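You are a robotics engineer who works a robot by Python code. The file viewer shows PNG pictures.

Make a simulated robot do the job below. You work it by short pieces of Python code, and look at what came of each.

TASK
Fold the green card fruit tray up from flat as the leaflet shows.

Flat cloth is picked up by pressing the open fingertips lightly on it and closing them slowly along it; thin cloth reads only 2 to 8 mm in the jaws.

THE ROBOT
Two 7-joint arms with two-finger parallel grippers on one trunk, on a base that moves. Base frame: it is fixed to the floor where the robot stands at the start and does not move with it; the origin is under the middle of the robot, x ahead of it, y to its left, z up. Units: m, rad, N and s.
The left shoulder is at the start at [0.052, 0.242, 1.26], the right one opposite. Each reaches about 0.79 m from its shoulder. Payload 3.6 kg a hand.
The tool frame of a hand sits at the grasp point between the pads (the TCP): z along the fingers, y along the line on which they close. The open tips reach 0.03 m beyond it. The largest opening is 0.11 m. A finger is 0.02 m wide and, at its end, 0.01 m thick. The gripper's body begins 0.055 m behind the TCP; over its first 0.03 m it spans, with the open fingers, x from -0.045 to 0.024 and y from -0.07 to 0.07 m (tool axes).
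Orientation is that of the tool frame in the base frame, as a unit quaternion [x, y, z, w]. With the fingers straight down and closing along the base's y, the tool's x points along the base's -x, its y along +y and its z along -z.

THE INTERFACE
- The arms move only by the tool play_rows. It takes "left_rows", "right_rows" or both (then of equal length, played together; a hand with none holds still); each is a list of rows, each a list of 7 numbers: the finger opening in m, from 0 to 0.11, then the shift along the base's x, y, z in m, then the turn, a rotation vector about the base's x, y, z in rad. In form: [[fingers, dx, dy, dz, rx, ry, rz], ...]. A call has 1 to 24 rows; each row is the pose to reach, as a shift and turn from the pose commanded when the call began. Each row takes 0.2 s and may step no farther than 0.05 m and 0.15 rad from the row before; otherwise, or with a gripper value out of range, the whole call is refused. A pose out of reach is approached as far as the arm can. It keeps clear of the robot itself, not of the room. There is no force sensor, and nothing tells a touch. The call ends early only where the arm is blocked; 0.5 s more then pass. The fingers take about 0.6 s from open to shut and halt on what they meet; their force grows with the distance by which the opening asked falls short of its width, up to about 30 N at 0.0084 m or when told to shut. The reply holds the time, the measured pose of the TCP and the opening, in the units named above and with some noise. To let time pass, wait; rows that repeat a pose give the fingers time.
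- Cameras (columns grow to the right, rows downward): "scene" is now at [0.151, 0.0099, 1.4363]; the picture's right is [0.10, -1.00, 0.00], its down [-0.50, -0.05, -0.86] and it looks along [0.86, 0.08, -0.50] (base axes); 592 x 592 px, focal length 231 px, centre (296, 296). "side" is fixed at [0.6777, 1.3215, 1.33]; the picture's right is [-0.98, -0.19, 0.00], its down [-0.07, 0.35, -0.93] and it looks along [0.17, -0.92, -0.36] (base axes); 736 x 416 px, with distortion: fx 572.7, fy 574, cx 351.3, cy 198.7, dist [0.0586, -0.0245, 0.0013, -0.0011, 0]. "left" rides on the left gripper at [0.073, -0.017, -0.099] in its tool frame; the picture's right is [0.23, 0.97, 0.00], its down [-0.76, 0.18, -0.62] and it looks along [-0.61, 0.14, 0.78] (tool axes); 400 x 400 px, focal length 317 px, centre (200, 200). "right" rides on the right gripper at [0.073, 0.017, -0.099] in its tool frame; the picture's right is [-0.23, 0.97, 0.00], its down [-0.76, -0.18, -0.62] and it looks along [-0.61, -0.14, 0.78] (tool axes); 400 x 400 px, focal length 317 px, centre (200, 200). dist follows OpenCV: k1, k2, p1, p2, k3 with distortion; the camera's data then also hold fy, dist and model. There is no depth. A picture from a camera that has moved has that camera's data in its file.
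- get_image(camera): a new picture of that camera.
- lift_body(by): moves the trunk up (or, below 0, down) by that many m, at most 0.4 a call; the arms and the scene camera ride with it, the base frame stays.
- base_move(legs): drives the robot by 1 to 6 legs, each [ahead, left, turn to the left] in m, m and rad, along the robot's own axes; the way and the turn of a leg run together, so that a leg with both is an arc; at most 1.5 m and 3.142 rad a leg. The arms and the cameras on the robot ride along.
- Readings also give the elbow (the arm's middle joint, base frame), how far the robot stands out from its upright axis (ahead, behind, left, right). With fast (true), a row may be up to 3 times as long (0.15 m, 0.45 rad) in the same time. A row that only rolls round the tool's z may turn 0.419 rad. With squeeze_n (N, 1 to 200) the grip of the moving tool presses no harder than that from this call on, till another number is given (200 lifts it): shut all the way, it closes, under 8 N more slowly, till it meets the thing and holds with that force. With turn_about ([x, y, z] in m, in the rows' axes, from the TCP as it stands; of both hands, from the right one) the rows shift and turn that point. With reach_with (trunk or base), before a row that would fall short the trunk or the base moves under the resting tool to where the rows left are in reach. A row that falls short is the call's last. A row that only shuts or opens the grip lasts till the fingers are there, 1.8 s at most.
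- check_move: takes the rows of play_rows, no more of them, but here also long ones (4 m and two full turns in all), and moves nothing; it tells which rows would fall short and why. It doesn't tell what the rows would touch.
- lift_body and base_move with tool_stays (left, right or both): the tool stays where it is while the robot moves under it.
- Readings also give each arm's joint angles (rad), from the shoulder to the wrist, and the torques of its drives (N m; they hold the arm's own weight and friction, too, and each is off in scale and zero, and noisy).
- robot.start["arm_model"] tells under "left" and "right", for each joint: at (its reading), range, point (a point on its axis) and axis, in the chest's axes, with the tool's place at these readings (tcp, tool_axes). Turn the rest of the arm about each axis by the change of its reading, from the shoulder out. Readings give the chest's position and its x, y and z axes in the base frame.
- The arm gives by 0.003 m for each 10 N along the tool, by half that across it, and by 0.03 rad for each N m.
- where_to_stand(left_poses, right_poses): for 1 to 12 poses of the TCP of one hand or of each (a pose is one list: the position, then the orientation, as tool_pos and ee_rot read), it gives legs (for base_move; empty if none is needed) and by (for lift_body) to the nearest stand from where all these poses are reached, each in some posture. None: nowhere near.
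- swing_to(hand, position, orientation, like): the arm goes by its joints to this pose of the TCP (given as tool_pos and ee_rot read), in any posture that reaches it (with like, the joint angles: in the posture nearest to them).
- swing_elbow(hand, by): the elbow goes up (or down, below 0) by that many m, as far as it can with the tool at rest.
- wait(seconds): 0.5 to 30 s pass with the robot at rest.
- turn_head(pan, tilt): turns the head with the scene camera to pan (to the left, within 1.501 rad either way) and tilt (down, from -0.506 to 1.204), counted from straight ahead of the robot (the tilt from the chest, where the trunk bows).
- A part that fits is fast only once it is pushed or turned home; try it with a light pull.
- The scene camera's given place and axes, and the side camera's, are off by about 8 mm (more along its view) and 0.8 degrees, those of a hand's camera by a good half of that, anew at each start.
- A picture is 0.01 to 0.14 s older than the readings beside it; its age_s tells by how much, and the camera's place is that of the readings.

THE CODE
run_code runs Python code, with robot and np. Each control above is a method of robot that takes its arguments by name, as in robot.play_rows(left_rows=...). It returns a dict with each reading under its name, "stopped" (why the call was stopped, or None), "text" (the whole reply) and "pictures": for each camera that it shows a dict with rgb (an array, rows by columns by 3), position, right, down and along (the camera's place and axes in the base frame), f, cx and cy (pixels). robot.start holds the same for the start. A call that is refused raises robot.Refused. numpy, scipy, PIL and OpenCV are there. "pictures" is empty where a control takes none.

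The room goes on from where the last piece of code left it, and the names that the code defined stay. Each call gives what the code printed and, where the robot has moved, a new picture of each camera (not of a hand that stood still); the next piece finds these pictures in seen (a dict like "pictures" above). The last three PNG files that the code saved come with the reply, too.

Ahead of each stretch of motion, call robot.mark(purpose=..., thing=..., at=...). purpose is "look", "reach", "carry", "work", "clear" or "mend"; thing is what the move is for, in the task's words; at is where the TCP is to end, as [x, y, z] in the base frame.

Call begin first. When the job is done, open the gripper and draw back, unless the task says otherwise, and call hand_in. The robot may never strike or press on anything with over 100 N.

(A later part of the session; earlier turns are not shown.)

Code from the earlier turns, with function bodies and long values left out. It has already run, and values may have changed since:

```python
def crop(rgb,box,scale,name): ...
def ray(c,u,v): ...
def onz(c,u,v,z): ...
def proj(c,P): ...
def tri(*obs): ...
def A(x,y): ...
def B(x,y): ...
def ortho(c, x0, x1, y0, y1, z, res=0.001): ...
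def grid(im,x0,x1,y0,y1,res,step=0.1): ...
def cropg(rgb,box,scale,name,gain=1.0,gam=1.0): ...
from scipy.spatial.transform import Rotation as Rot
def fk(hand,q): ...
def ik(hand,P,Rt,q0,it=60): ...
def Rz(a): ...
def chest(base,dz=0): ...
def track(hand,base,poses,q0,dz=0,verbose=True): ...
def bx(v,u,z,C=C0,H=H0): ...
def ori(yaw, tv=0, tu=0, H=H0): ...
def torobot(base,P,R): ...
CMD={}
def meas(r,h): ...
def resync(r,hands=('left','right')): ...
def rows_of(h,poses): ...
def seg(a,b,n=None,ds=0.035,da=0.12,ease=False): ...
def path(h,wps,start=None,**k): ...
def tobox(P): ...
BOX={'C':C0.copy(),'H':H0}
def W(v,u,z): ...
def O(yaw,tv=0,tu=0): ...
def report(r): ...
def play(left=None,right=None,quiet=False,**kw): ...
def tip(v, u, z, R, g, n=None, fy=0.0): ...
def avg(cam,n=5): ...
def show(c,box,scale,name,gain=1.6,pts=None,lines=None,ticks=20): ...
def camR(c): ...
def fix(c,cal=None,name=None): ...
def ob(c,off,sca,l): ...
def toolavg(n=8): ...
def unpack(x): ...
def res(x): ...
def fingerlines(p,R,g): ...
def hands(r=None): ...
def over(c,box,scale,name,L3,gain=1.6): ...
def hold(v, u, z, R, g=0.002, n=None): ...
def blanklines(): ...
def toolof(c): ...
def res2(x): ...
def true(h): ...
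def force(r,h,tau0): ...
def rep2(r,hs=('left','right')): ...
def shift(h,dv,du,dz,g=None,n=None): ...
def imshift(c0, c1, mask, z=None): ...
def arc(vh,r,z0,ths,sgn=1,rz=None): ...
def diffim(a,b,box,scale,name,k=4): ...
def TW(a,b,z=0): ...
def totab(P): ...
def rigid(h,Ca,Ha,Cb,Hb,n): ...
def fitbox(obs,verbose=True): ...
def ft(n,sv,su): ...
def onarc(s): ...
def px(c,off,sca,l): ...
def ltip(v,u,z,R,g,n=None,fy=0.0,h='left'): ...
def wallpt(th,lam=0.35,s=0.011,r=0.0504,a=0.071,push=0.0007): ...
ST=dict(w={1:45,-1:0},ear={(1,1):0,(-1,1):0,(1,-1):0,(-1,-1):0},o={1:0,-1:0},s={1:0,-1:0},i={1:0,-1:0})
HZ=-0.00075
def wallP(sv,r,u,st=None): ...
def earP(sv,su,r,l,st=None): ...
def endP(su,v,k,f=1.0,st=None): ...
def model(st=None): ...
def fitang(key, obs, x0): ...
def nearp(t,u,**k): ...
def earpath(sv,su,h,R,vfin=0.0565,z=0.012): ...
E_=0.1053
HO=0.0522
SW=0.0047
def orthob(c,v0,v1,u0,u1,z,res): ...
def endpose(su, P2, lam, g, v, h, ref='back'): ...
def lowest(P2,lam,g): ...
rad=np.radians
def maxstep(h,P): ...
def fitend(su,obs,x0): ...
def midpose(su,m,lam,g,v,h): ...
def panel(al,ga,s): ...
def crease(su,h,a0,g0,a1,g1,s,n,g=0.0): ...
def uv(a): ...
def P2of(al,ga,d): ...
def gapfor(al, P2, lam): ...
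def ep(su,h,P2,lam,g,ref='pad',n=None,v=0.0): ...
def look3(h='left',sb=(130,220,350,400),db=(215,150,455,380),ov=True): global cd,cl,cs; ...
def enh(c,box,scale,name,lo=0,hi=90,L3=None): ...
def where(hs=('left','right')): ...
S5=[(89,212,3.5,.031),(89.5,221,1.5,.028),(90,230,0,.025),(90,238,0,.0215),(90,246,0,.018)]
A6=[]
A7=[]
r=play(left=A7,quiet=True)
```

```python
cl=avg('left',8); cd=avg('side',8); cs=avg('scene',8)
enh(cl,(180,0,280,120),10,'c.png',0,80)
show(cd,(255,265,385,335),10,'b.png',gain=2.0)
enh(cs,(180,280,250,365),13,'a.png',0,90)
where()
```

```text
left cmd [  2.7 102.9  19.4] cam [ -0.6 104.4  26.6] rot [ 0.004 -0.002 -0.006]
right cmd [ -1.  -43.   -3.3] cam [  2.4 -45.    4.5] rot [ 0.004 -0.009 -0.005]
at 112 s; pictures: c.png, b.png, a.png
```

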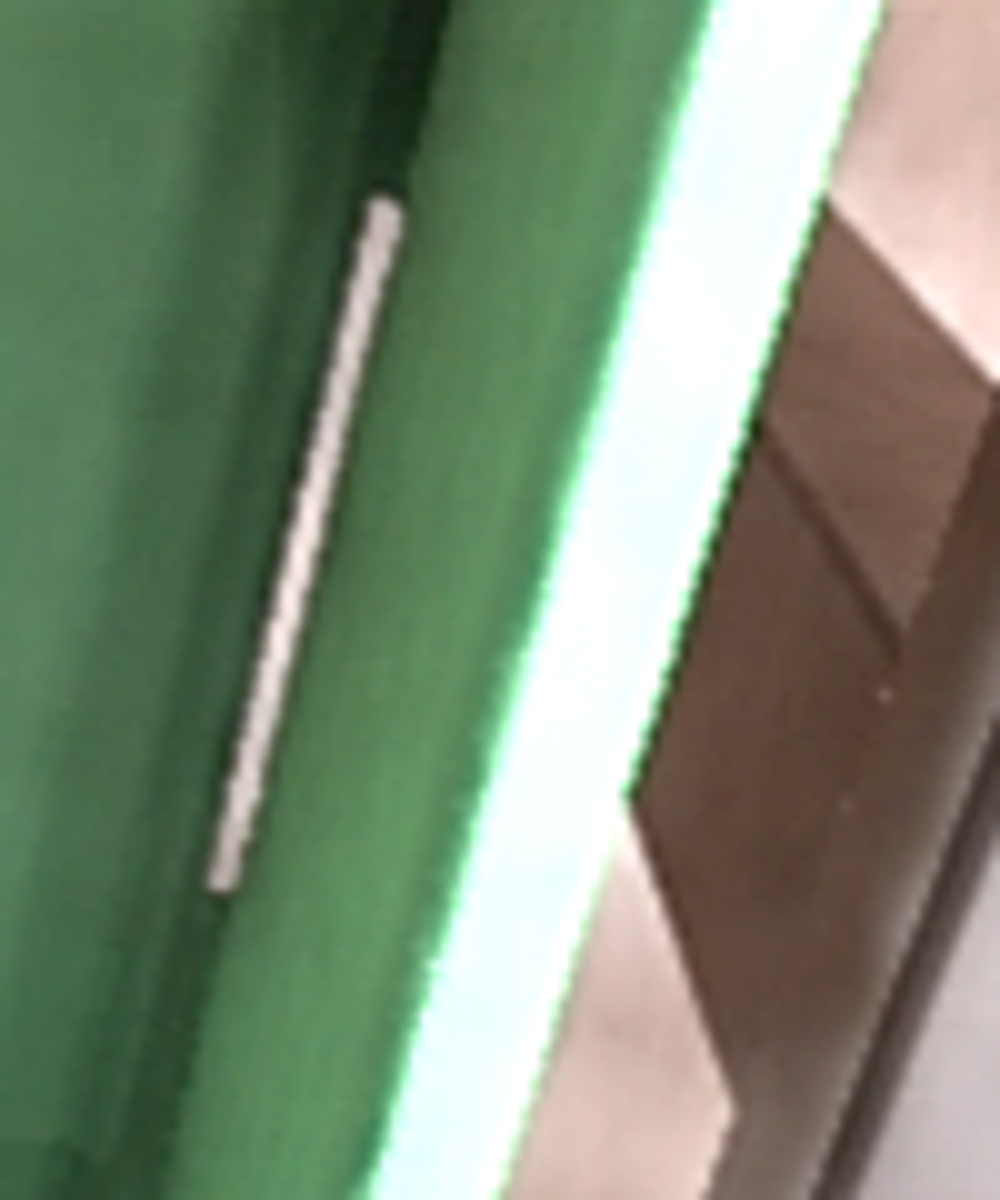

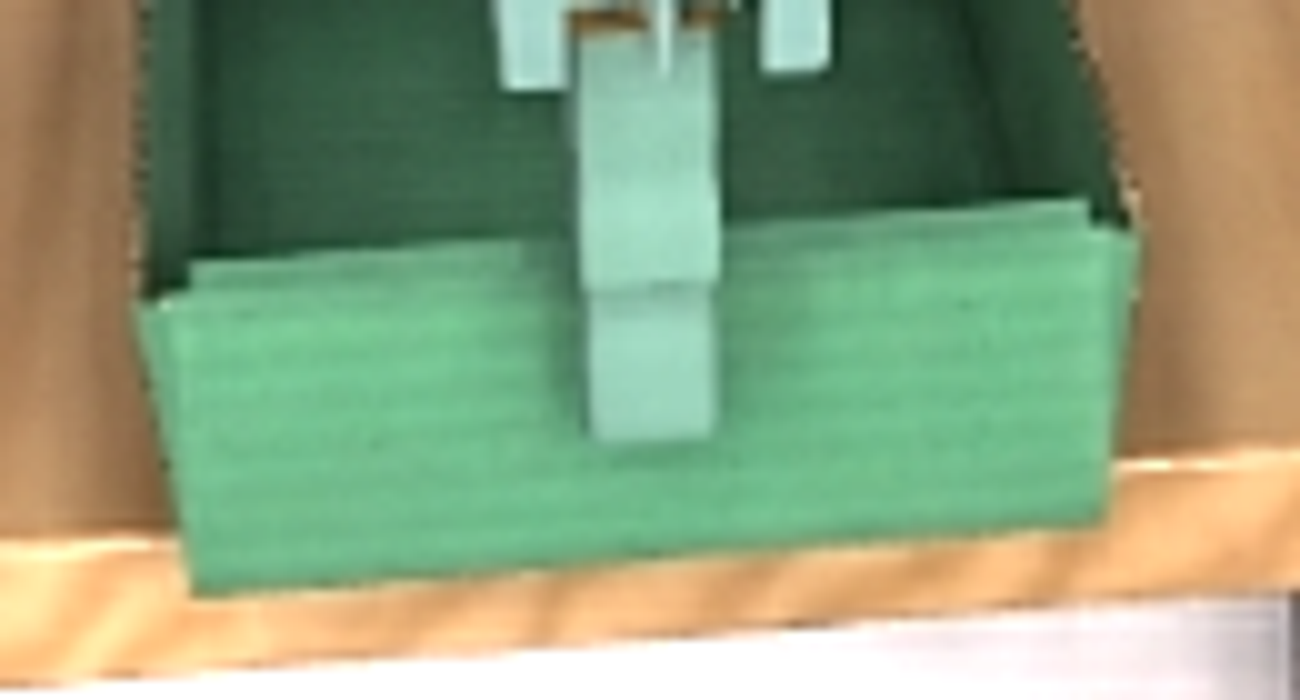

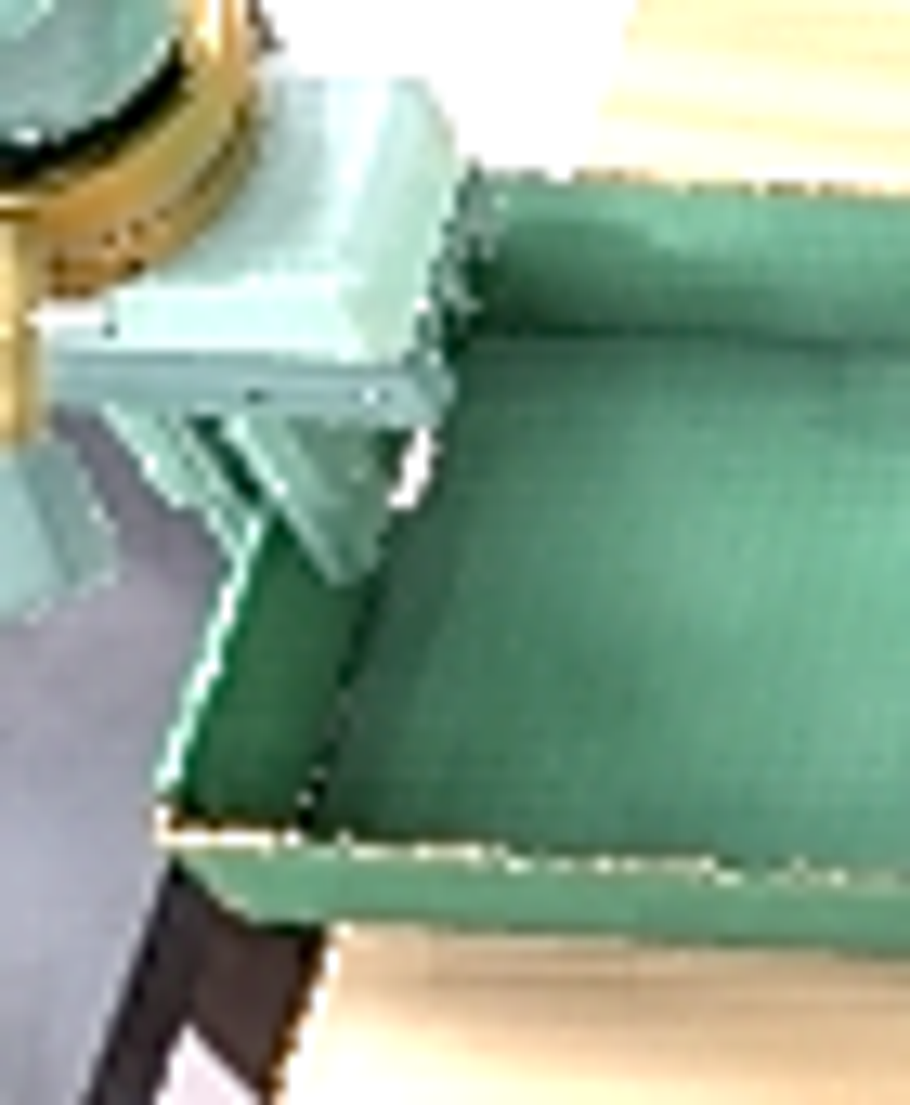

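```python
print(r['text'])
A8=[]
for z,l in [(0.019,-3),(0.014,-5.5),(0.010,-7),(0.008,-7)]:
    P2=np.array([0.1006,z]); gt=(0.10605-P2[0])*np.cos(rad(l))+(0.0515-z)*np.sin(rad(-l)); w=ep(1,'left',P2,l,gt); A8.append((w[0],w[1],0.006)); print(round(gt,4))
robot.mark(purpose='work',thing='tabs of the left inner wall, into their slots',at=A8[-1][0].tolist())
r=play(left=A8,quiet=True); rep2(r); print(r['text'][:150],r['text'][-150:])
def close3(h='left'):
    global cl,cd,cs
    cl=avg(h,5); cd=avg('side',6); cs=avg('scene',6)
    show(cl,(100,0,330,230),5,'c.png',gain=2.2)
    show(cd,(255,255,385,335),10,'b.png',gain=2.0)
    enh(cs,(180,280,250,365),13,'a.png',0,90)
close3(); where()
```

```text
time: 112.1
left_tool_pos: [0.868, 0.5753, 0.8781]
left_ee_rot: [-0.163, 0.987, 0.003, 0.001]
left_finger_gap: 0.0053
left_joint angles: [0.764, 0.71, -0.972, 1.726, 1.566, -1.953, 1.382]
left_joint torques: [6.91, 0.94, 1.73, 2.12, 0.46, 0.94, 0.37]
left_elbow: [0.5963, 0.6688, 1.0752]
right_tool_pos: [0.9211, 0.4259, 0.853]
right_ee_rot: [0.798, -0.572, -0.153, -0.114]
right_finger_gap: 0.0001
right_joint angles: [1.241, 0.113, -1.78, 1.339, 1.56, -1.014, 0.051]
right_joint torques: [7.75, 0.11, -0.01, 1.67, 0.1, -0.66, 0.01]
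right_elbow: [0.9548, 0.0866, 1.1307]
left joints allow a turn about the tool's z of: [4.363, -1.571]
trunk travel left (down, up): [-0.378, 0.385]
robot x, y, heading: [0.5492, 0.191, 0.387]
stands out: [0.49, 0.285, 0.504, 0.316]
chest position: [0.5783, 0.202, 1.2633]
chest axes: [[0.9227, 0.3761, -0.0853], [-0.3774, 0.926, 0.0001], [0.0791, 0.0321, 0.9964]]
head pan, tilt: [0.0, 0.948]
0.0071
0.009
0.0105
0.0107
left cmd [  2.7 105.9   8.7] read [  2.1 105.7  26.3] cam [  1.7 105.   24.6] rot [-0.01  -0.012 -0.009] F [-0.1 -4.3 39.6] gap 0.0076
right cmd [ -1.  -43.   -3.3] read [  2.3 -43.9   4.6] cam [  1.2 -45.8   2.1] rot [ 0.006 -0.012 -0.005] F [ 4.1 -6.5 25.5] gap 0.0001
time: 113.1
left_tool_pos: [0.8695, 0.5745, 0.8767]
left_ee_rot: [-0.163, 0.985, 0.057, -0.002]
left_finger_gap: 0.0076
left_joint angles: [0.798, 0.6 ion: [0.578, 0.2002, 1.2654]
chest axes: [[0.9227, 0.3764, -0.0833], [-0.3777, 0.9259, 0.0007], [0.0774, 0.0308, 0.9965]]
head pan, tilt: [0.0, 0.948]
left cmd [  2.7 105.9   8.7] cam [  1.7 105.   24.6] rot [-0.01  -0.012 -0.009]
right cmd [ -1.  -43.   -3.3] cam [  1.2 -45.8   2.1] rot [ 0.006 -0.012 -0.005]
at 113 s; pictures: scene, left, side, c.png, b.png, a.png
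```

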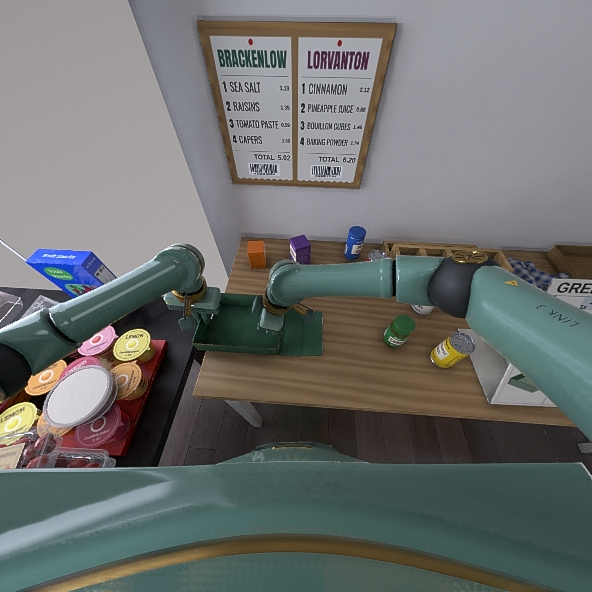

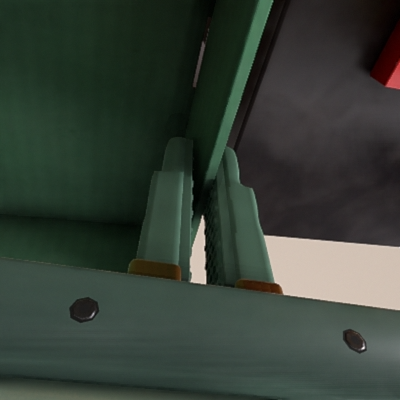

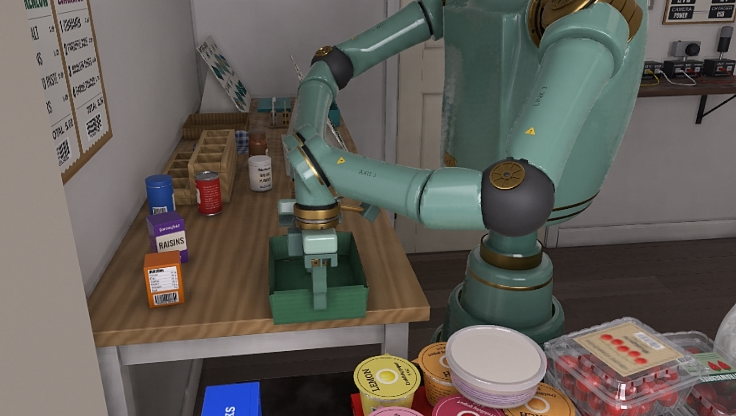

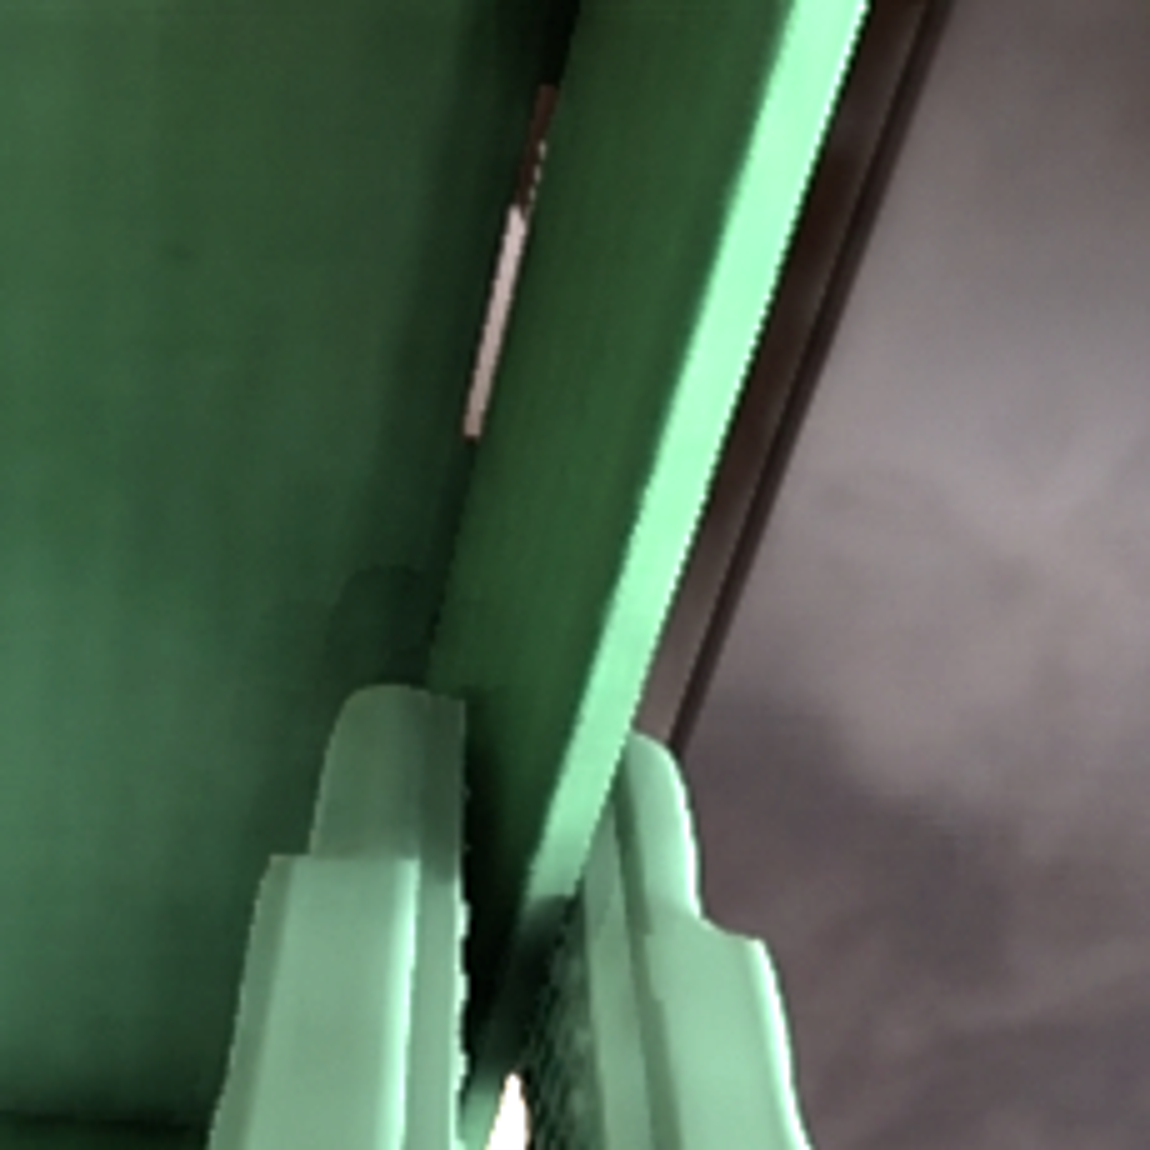

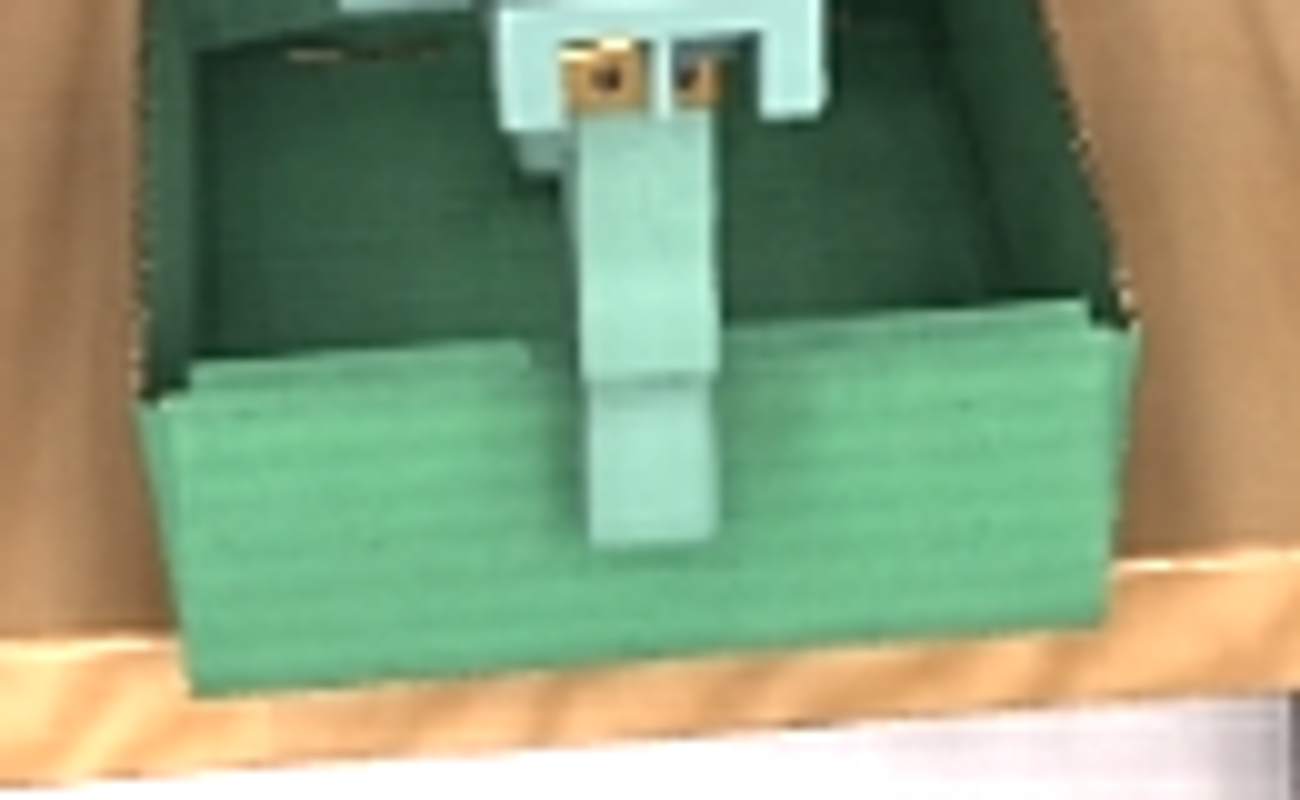

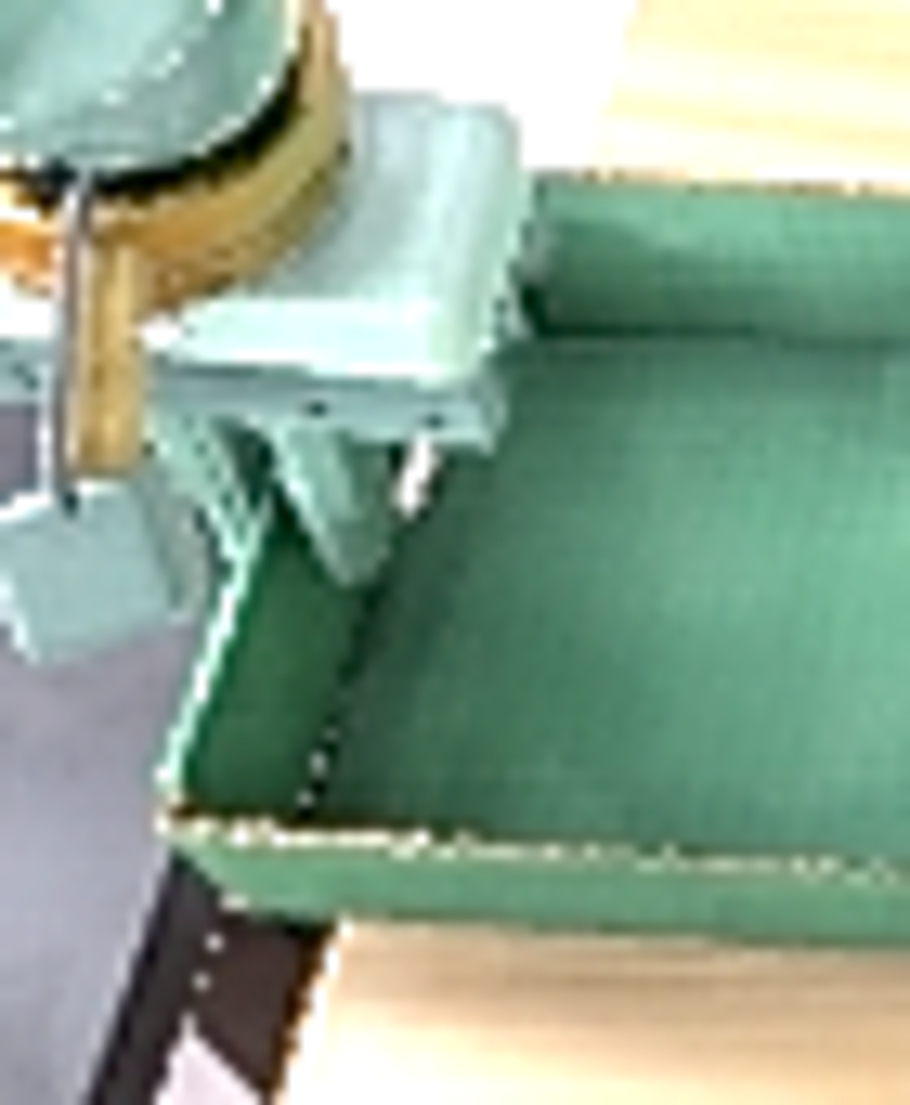

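```python
def wallh(cd,cols):
    a=cd['rgb'].astype(float); out=[]
    for x in cols:
        g=a[:,x,1]; rr=a[:,x,0]-a[:,x,1]
        y0=int(291.2-(x-274)*0.0713); seg_=g[y0-4:y0+3]; lo=seg_[:2].mean(); hi=seg_[-1]
        top=y0+3-np.sum(np.clip((seg_-lo)/(hi-lo),-0.2,1.2))
        y1=int(324.8-(x-274.5)*0.0798); s=rr[y1-3:y1+4]; lo=s[:2].mean(); hi=s[-2:].mean()
        bot=y1+4-np.sum(np.clip((s-lo)/(hi-lo),-0.2,1.2))
        out.append((top,bot,bot-top,g[y0+2],g[y0+8]))
    return np.round(np.mean(out,0),2)
print(wallh(cd,range(278,302)),wallh(cd,range(338,360)))
c=fix(cd)
for tau in (0,10,20,30,40,50):
    t=rad(tau); o=[]
    for v in (0.046,-0.045):
        pts=[W(v,E_-SW*np.cos(t)+0.00075*np.sin(t),HZ+HO+SW*np.sin(t)+0.00075*np.cos(t)),W(v,E_-SW*np.cos(t)-0.00075,HZ+HO+SW*np.sin(t)),W(v,E_+0.00075,HZ)]
        p=proj(c,np.array(pts)); o.append(round(p[2,1]-min(p[0,1],p[1,1]),2))
    print(tau,o)
```

```text
[290.27 323.6   33.32  83.29 100.83] [286.02 318.86  32.84  80.55  98.86]
0 [np.float64(31.88), np.float64(31.49)]
10 [np.float64(32.27), np.float64(31.88)]
20 [np.float64(32.6), np.float64(32.2)]
30 [np.float64(32.84), np.float64(32.44)]
40 [np.float64(33.07), np.float64(32.67)]
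50 [np.float64(33.21), np.float64(32.81)]
at 113 s; pictures: none, as the robot has not moved
```

```python
A9=[]
for z,l,gp in [(0.017,-5,0.006),(0.022,-2,0.011),(0.022,0,0.016)]:
    w=ep(1,'left',np.array([0.1063,z]),l,gp if gp>0.007 else 0.0076,'outer'); A9.append((w[0],w[1],gp))
robot.mark(purpose='work',thing='left inner wall, checking that the tabs hold',at=A9[-1][0].tolist())
r=play(left=A9,quiet=True); rep2(r); print(r['text'][:150],r['text'][-100:])
close3(); where(); print(wallh(cd,range(278,302)),wallh(cd,range(338,360)))
```

```text
left cmd [ 2.7 98.3 22. ] read [ 0.6 98.2 22.2] cam [ 0.1 98.3 22.6] rot [-0.    -0.001 -0.009] F [10.1 -5.9 -6.3] gap 0.0162
right cmd [ -1.  -43.   -3.3] read [  2.4 -44.    4.6] cam [  2.5 -44.5   2.1] rot [ 0.003 -0.007 -0.006] F [ 0.8 -6.8 24.9] gap 0.0001
time: 114.2
left_tool_pos: [0.8698, 0.5702, 0.8728]
left_ee_rot: [-0.161, 0.987, 0.001, 0.001]
left_finger_gap: 0.0162
left_joint angles: [0.761, 0.7, , 0.376, -0.0863], [-0.3775, 0.926, -0.0001], [0.0799, 0.0326, 0.9963]]
head pan, tilt: [0.0, 0.948]
left cmd [ 2.7 98.3 22. ] cam [ 0.1 98.3 22.6] rot [-0.    -0.001 -0.009]
right cmd [ -1.  -43.   -3.3] cam [  2.5 -44.5   2.1] rot [ 0.003 -0.007 -0.006]
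[289.82 323.45  33.62  87.67 100.25] [285.54 318.74  33.19  87.09  97.32]
at 114 s; pictures: scene, left, side, c.png, b.png, a.png
```

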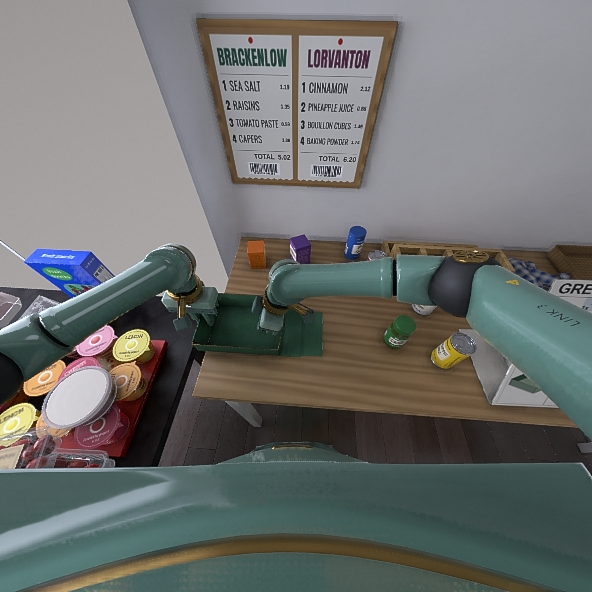

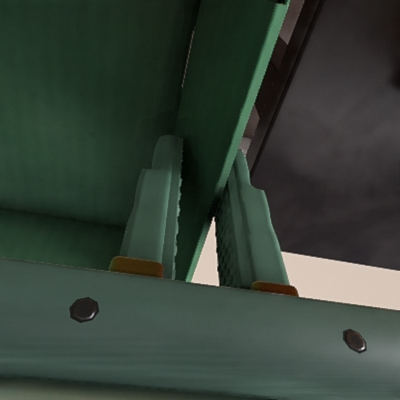

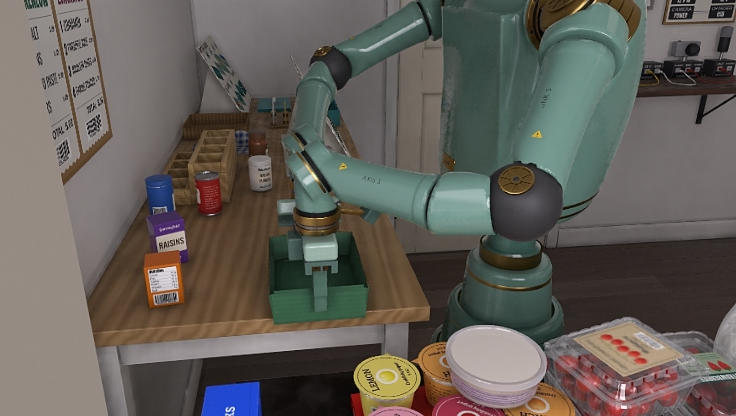

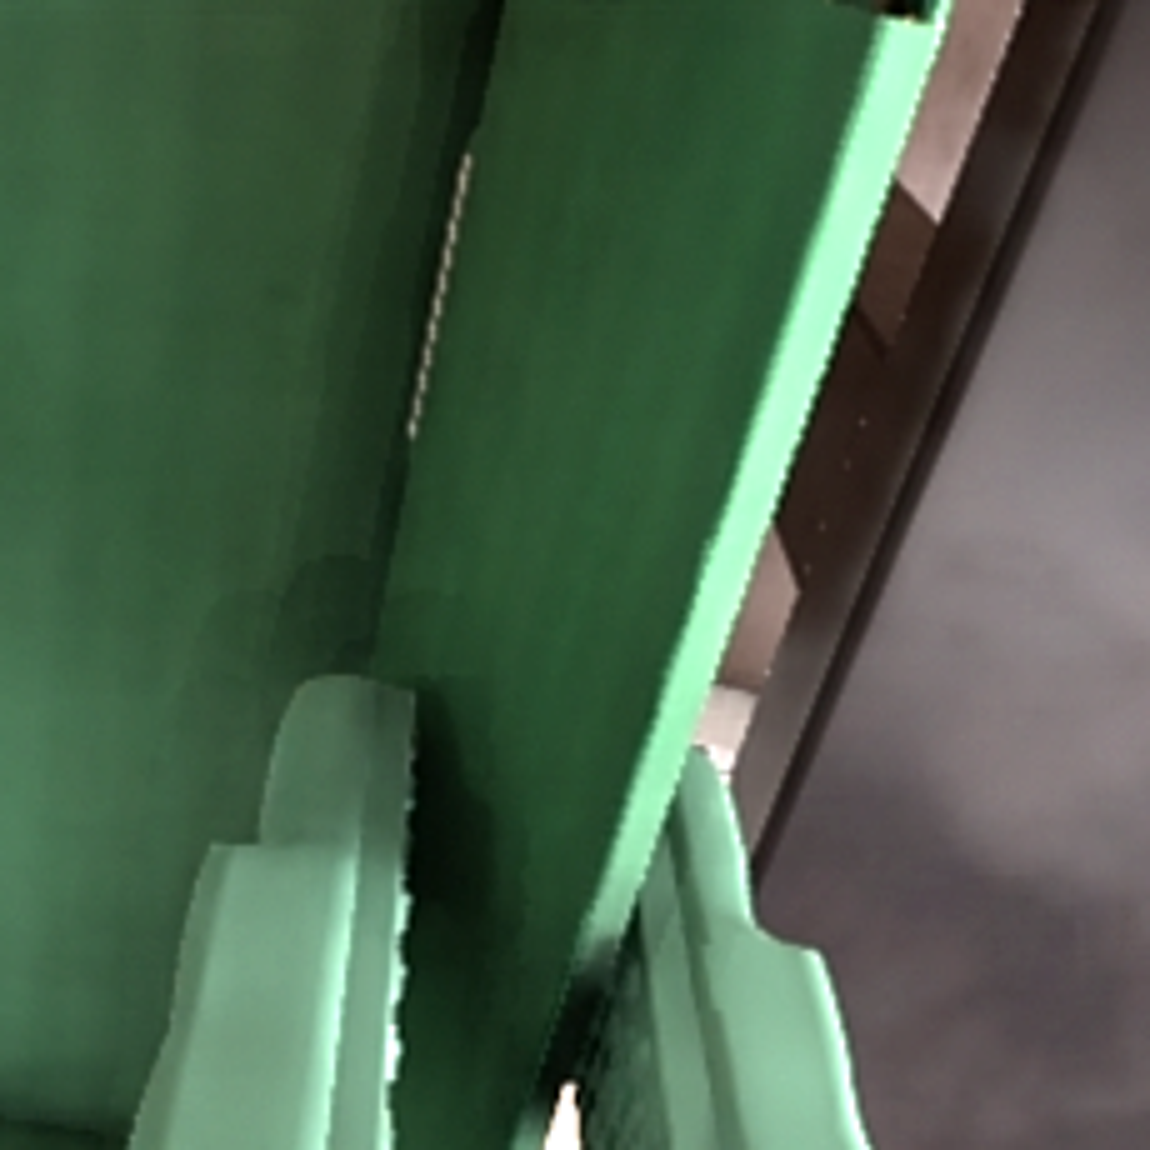

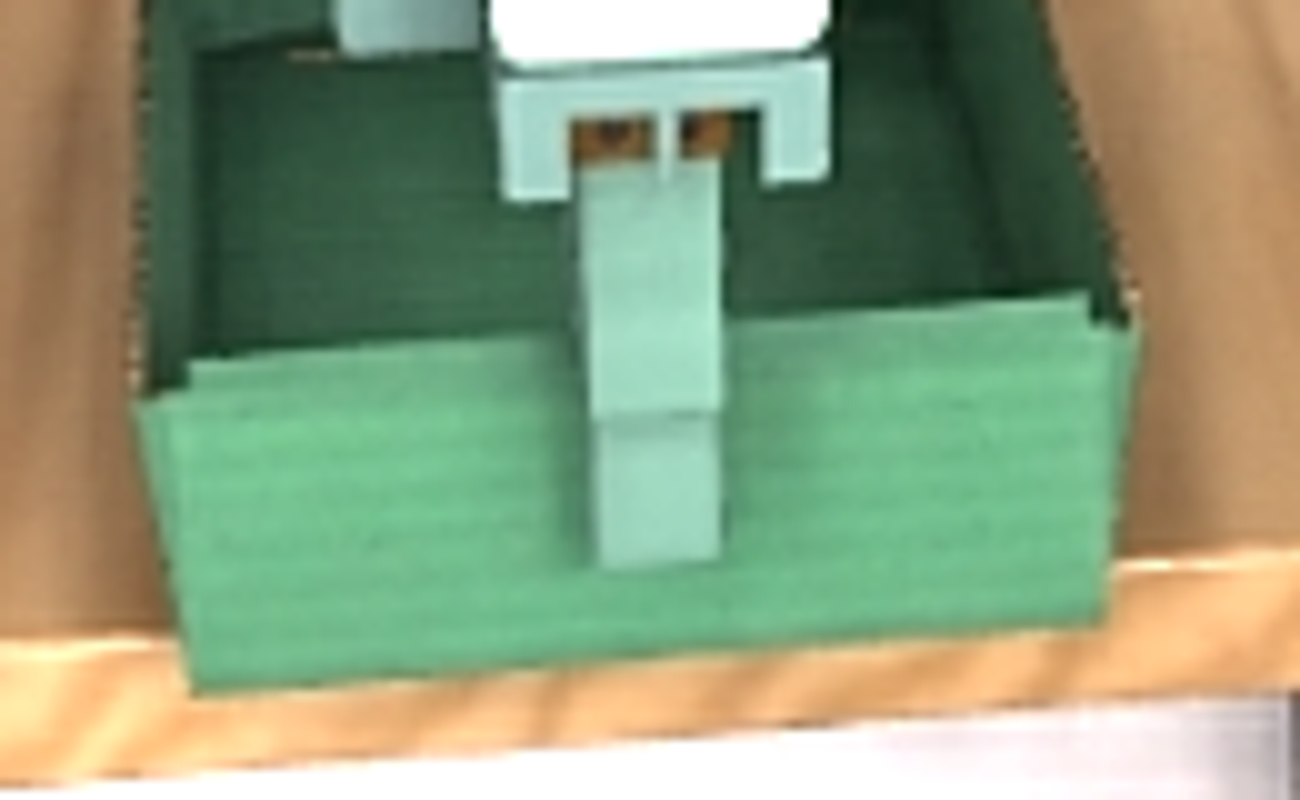

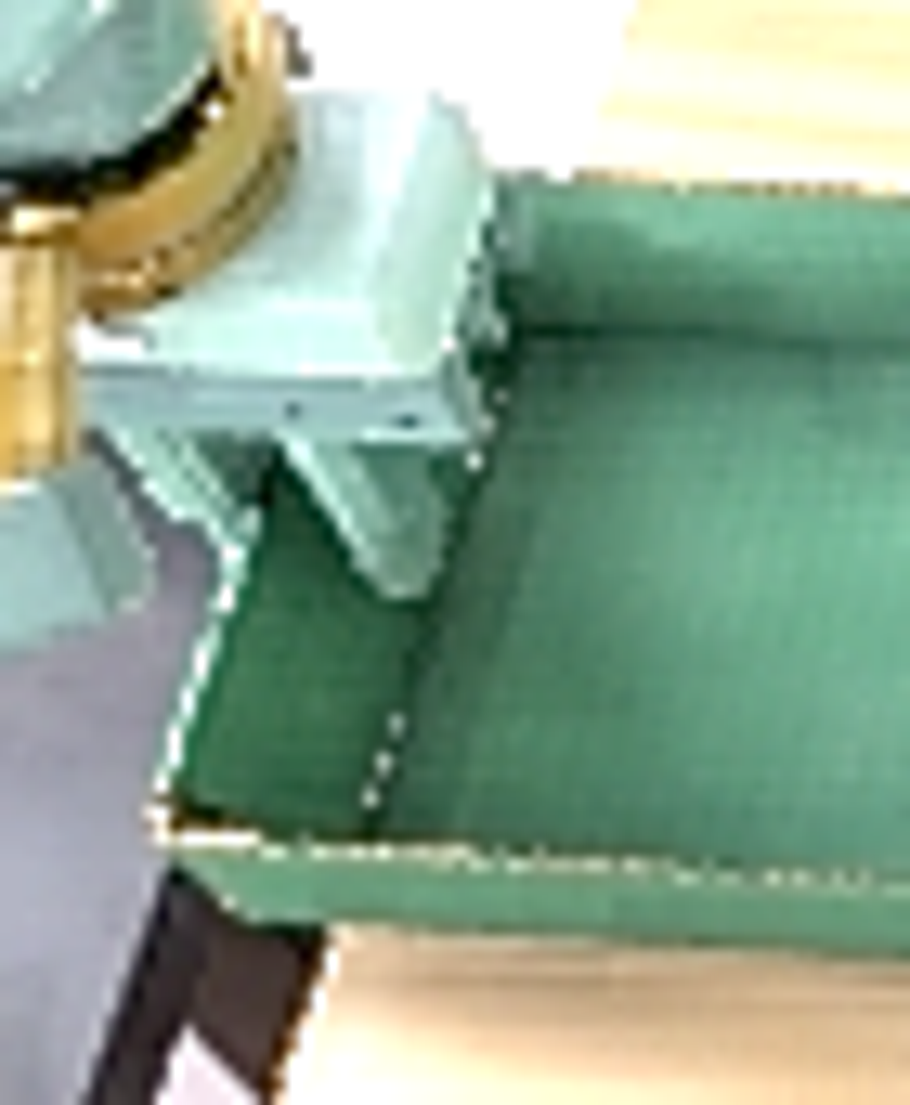

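```python
B1=[ep(1,'left',np.array([u,z])/1000,0,0.016) for u,z in [(94,20.8),(98,19.8),(102,18.8),(104.5,16.5),(105,13.5),(105,11)]]
robot.mark(purpose='work',thing='tabs of the left inner wall, into their slots',at=B1[-1][0].tolist())
r=play(left=B1,quiet=True); rep2(r); print(r['text'][:150],r['text'][-100:])
close3(); where(); print(wallh(cd,range(278,302)),wallh(cd,range(338,360)))
```

```text
left cmd [  2.7 113.   11. ] read [ -0.2 108.   12.9] cam [ -0.8 109.   13.4] rot [-0.006 -0.002 -0.01 ] F [ 10.7 -15.   -2. ] gap 0.0169
right cmd [ -1.  -43.   -3.3] read [  2.3 -43.8   4.6] cam [  2.3 -43.1   3.9] rot [ 0.007 -0.006 -0.005] F [ 0.9 -3.4 23.8] gap 0.0001
time: 115.7
left_tool_pos: [0.8658, 0.5794, 0.8635]
left_ee_rot: [-0.161, 0.987, -0.002, 0.001]
left_finger_gap: 0.0169
left_joint angles: [0.737, 0.7 6, 0.3759, -0.0861], [-0.3772, 0.9261, 0.0008], [0.08, 0.0317, 0.9963]]
head pan, tilt: [0.0, 0.948]
left cmd [  2.7 113.   11. ] cam [ -0.8 109.   13.4] rot [-0.006 -0.002 -0.01 ]
right cmd [ -1.  -43.   -3.3] cam [  2.3 -43.1   3.9] rot [ 0.007 -0.006 -0.005]
code85:7: RuntimeWarning: divide by zero encountered in divide
  top=y0+3-np.sum(np.clip((seg_-lo)/(hi-lo),-0.2,1.2))
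code85:7: RuntimeWarning: invalid value encountered in divide
  top=y0+3-np.sum(np.clip((seg_-lo)/(hi-lo),-0.2,1.2))
[290.08 323.49  33.41  79.67  98.96] [   nan 318.78    nan  76.09  90.82]
at 116 s; pictures: scene, left, side, c.png, b.png, a.png
```

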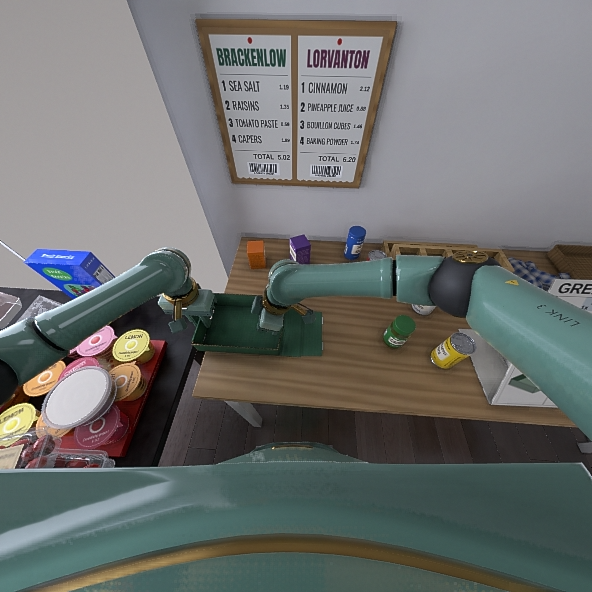

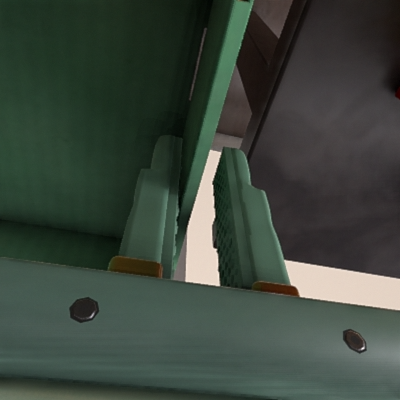

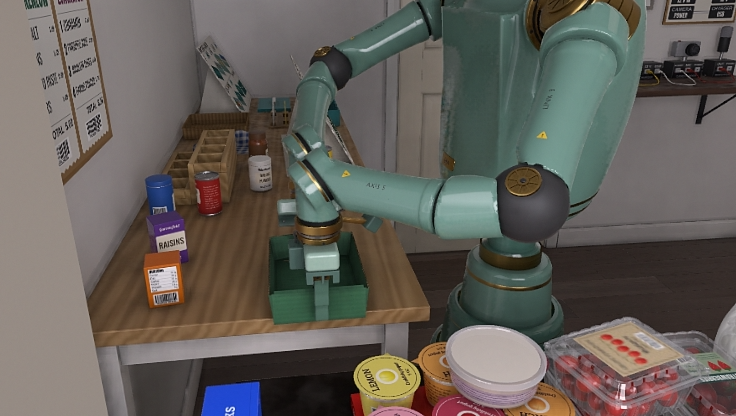

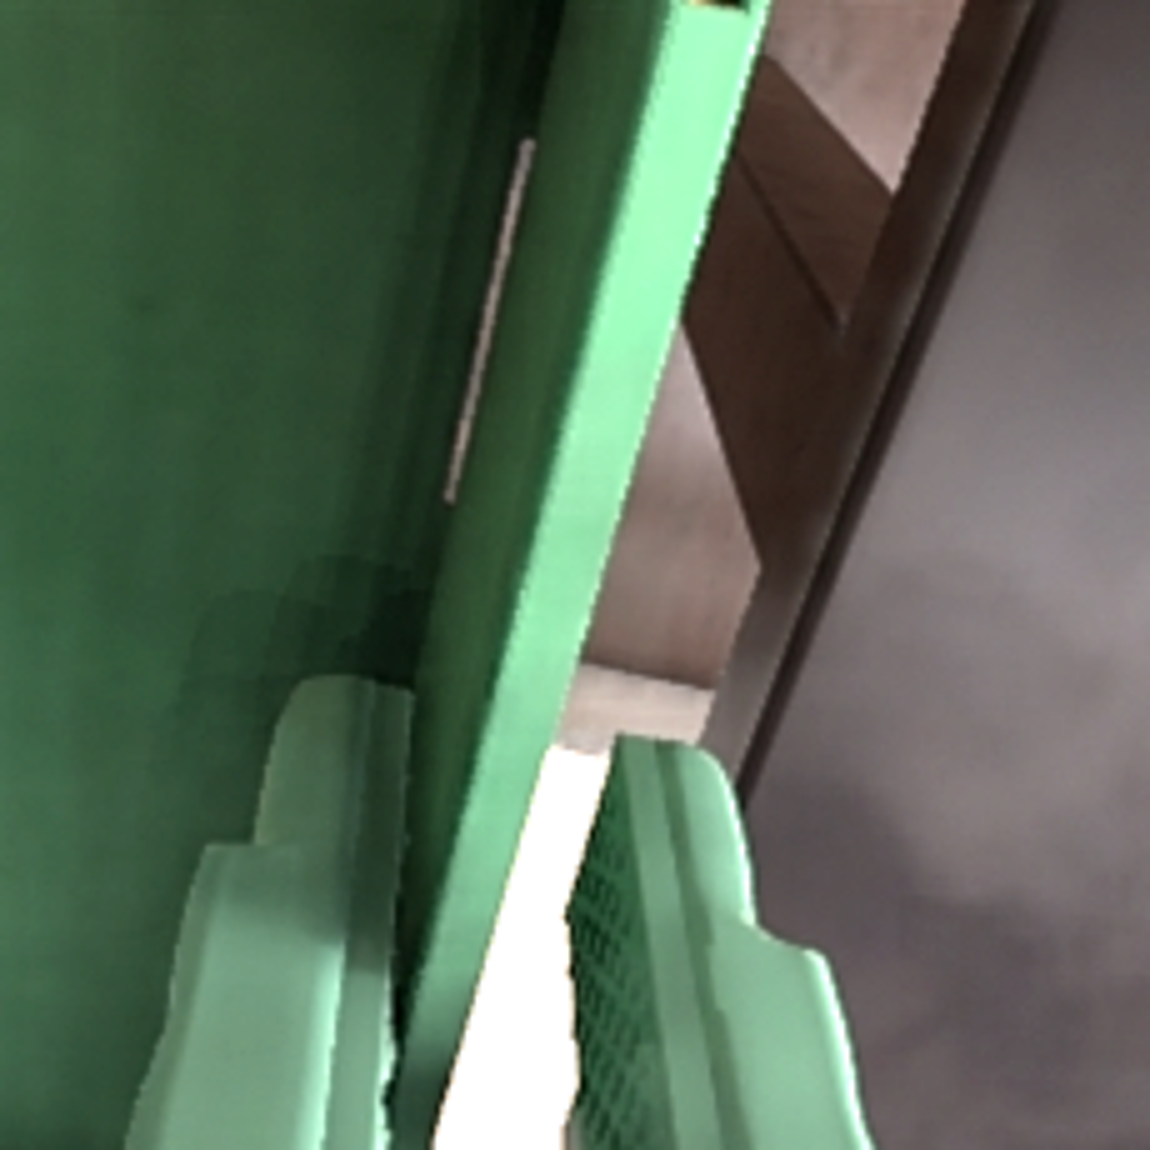

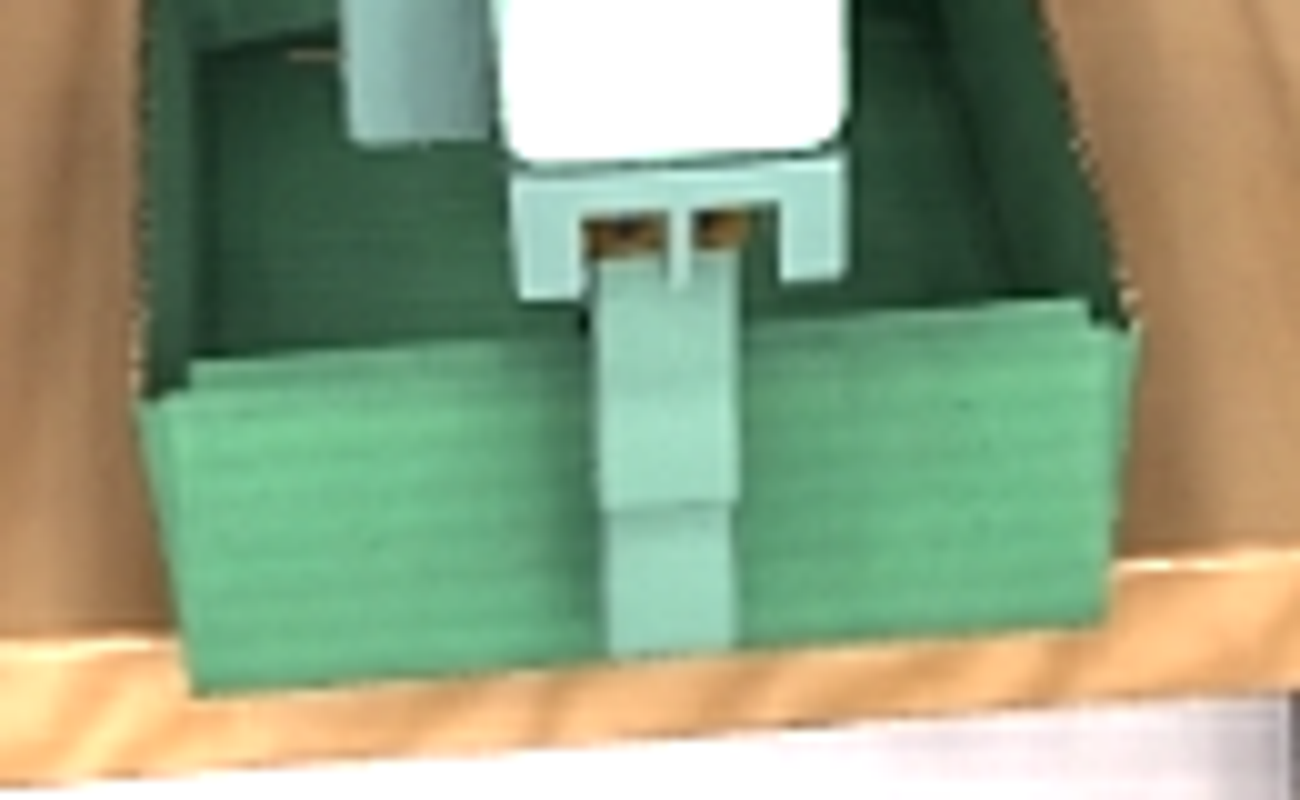

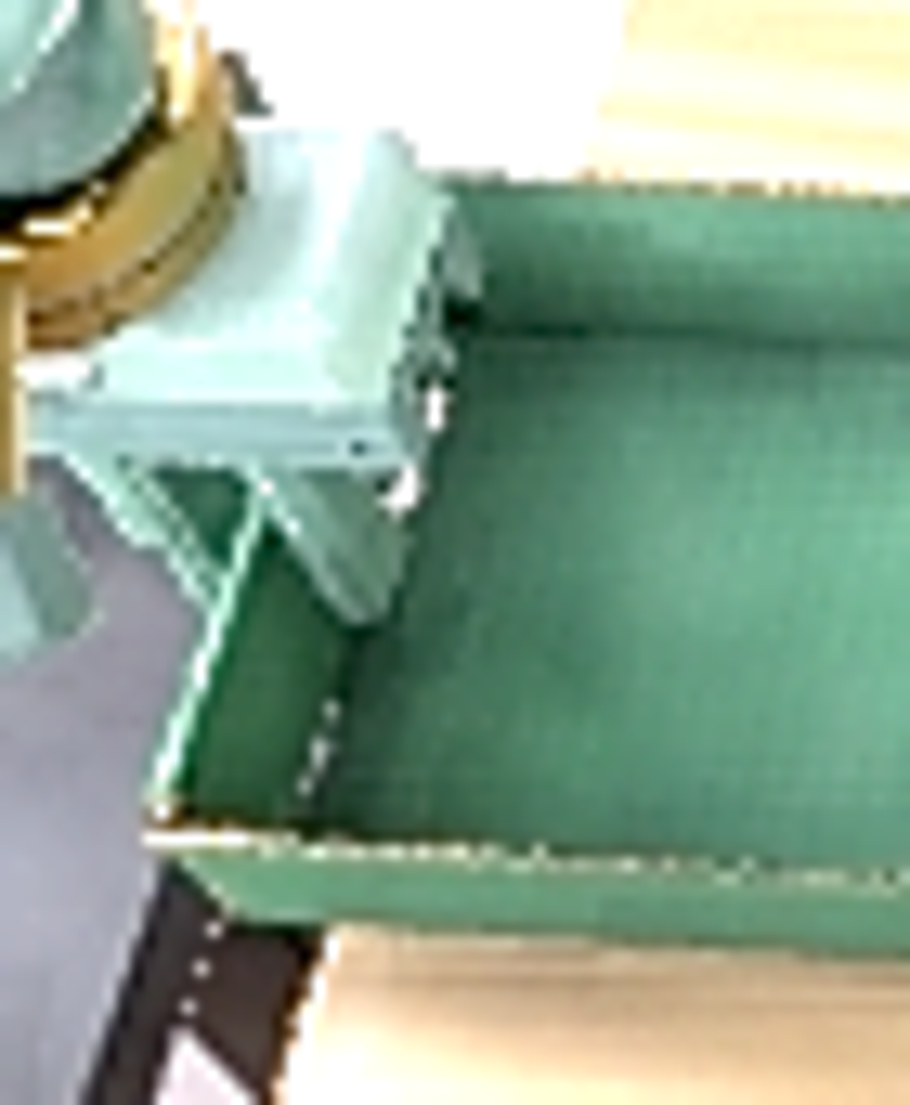

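```python
def bodypts(pose):
    p,R,g=pose[:3]; P=[]
    for z in (-0.055,-0.085,-0.10):
        for x in np.linspace(-0.045,0.024,4):
            for y in np.linspace(-0.07,0.07,8): P.append([x,y,z])
    for z in np.linspace(-0.10,-0.27,9):
        for a in np.linspace(0,2*np.pi,14,endpoint=False): P.append([0.048*np.cos(a),0.048*np.sin(a),z])
    for z in np.linspace(0.03,-0.055,7):
        for x in(-.01,.01):
            for y in(-g/2-.014,g/2+.014): P.append([x,y,z])
    for d in [(-.015,-.015,0),(.015,-.015,0),(-.015,.015,0),(.015,.015,0),(.025,0,-.02)]:
        P.append(np.array([0.073,0,-0.105])+np.array(d)*[1,2.2,1])
    return p+np.array(P)@R.T
from scipy.spatial.distance import cdist
def clear(a,b): return round(cdist(bodypts(a),bodypts(b)).min()*1000)
DU=-0.036
Lp=ltip(0,0.1044+DU,0.0135,O(0,rad(3),-rad(30)),0.008)
print('left palm',np.round(tobox(Lp[0]-0.055*Lp[1][:,2])*1000))
for tv,tu,v in [(0,0.15,0.045),(0.15,0.15,0.045),(0.25,0.15,0.045),(0.15,0.0,0.05),(0.15,0.2,0.04)]:
    Rp=hold(v,0.1012+DU,0.054,O(np.pi/2,tv,tu),0.0)
    t=robot.check_move(left_rows=rows_of('left',[Lp,Lp]),right_rows=rows_of('right',[hold(0,-0.043,0.08,O(np.pi/2,0.38),0.0),Rp]))['text']
    print(tv,tu,v,clear(Lp,Rp),t)
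```

```text
left palm [-40.  64.  87.]
0 0.15 0.045 10 right hand would fall short: row 2 (row 2: joint 2 at its end (1 is at the shoulder); short by 0.045 m and 0.14 rad; no clear posture reaches the last pose from here; it does with the base 0.1 m ahead and 0.0 to the left and the trunk moved by -0.15; with reach_with the robot looks for a place from which the rows are in reach)
0.15 0.15 0.045 12 right hand would fall short: row 2 (row 2: joint 2 at its end (1 is at the shoulder); short by 0.031 m and 0.07 rad; the last pose is in reach with the trunk moved by -0.25 m; with reach_with the robot looks for a place from which the rows are in reach)
0.25 0.15 0.045 11 right hand would fall short: row 2 (row 2: joint 2 at its end (1 is at the shoulder); short by 0.021 m and 0.035 rad; the last pose is in reach with the trunk moved by -0.2 m; with reach_with the robot looks for a place from which the rows are in reach)
0.15 0.0 0.05 6 right hand would fall short: row 2 (row 2: joint 2 at its end (1 is at the shoulder); short by 0.021 m and 0.035 rad; the last pose is in reach with the trunk moved by -0.15 m; with reach_with the robot looks for a place from which the rows are in reach)
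0.15 0.2 0.04 12 right hand would fall short: row 2 (row 2: joint 2 at its end (1 is at the shoulder); short by 0.033 m and 0.07 rad; the last pose is in reach with the trunk moved by -0.25 m; with reach_with the robot looks for a place from which the rows are in reach)
at 116 s; pictures: scene, side
```

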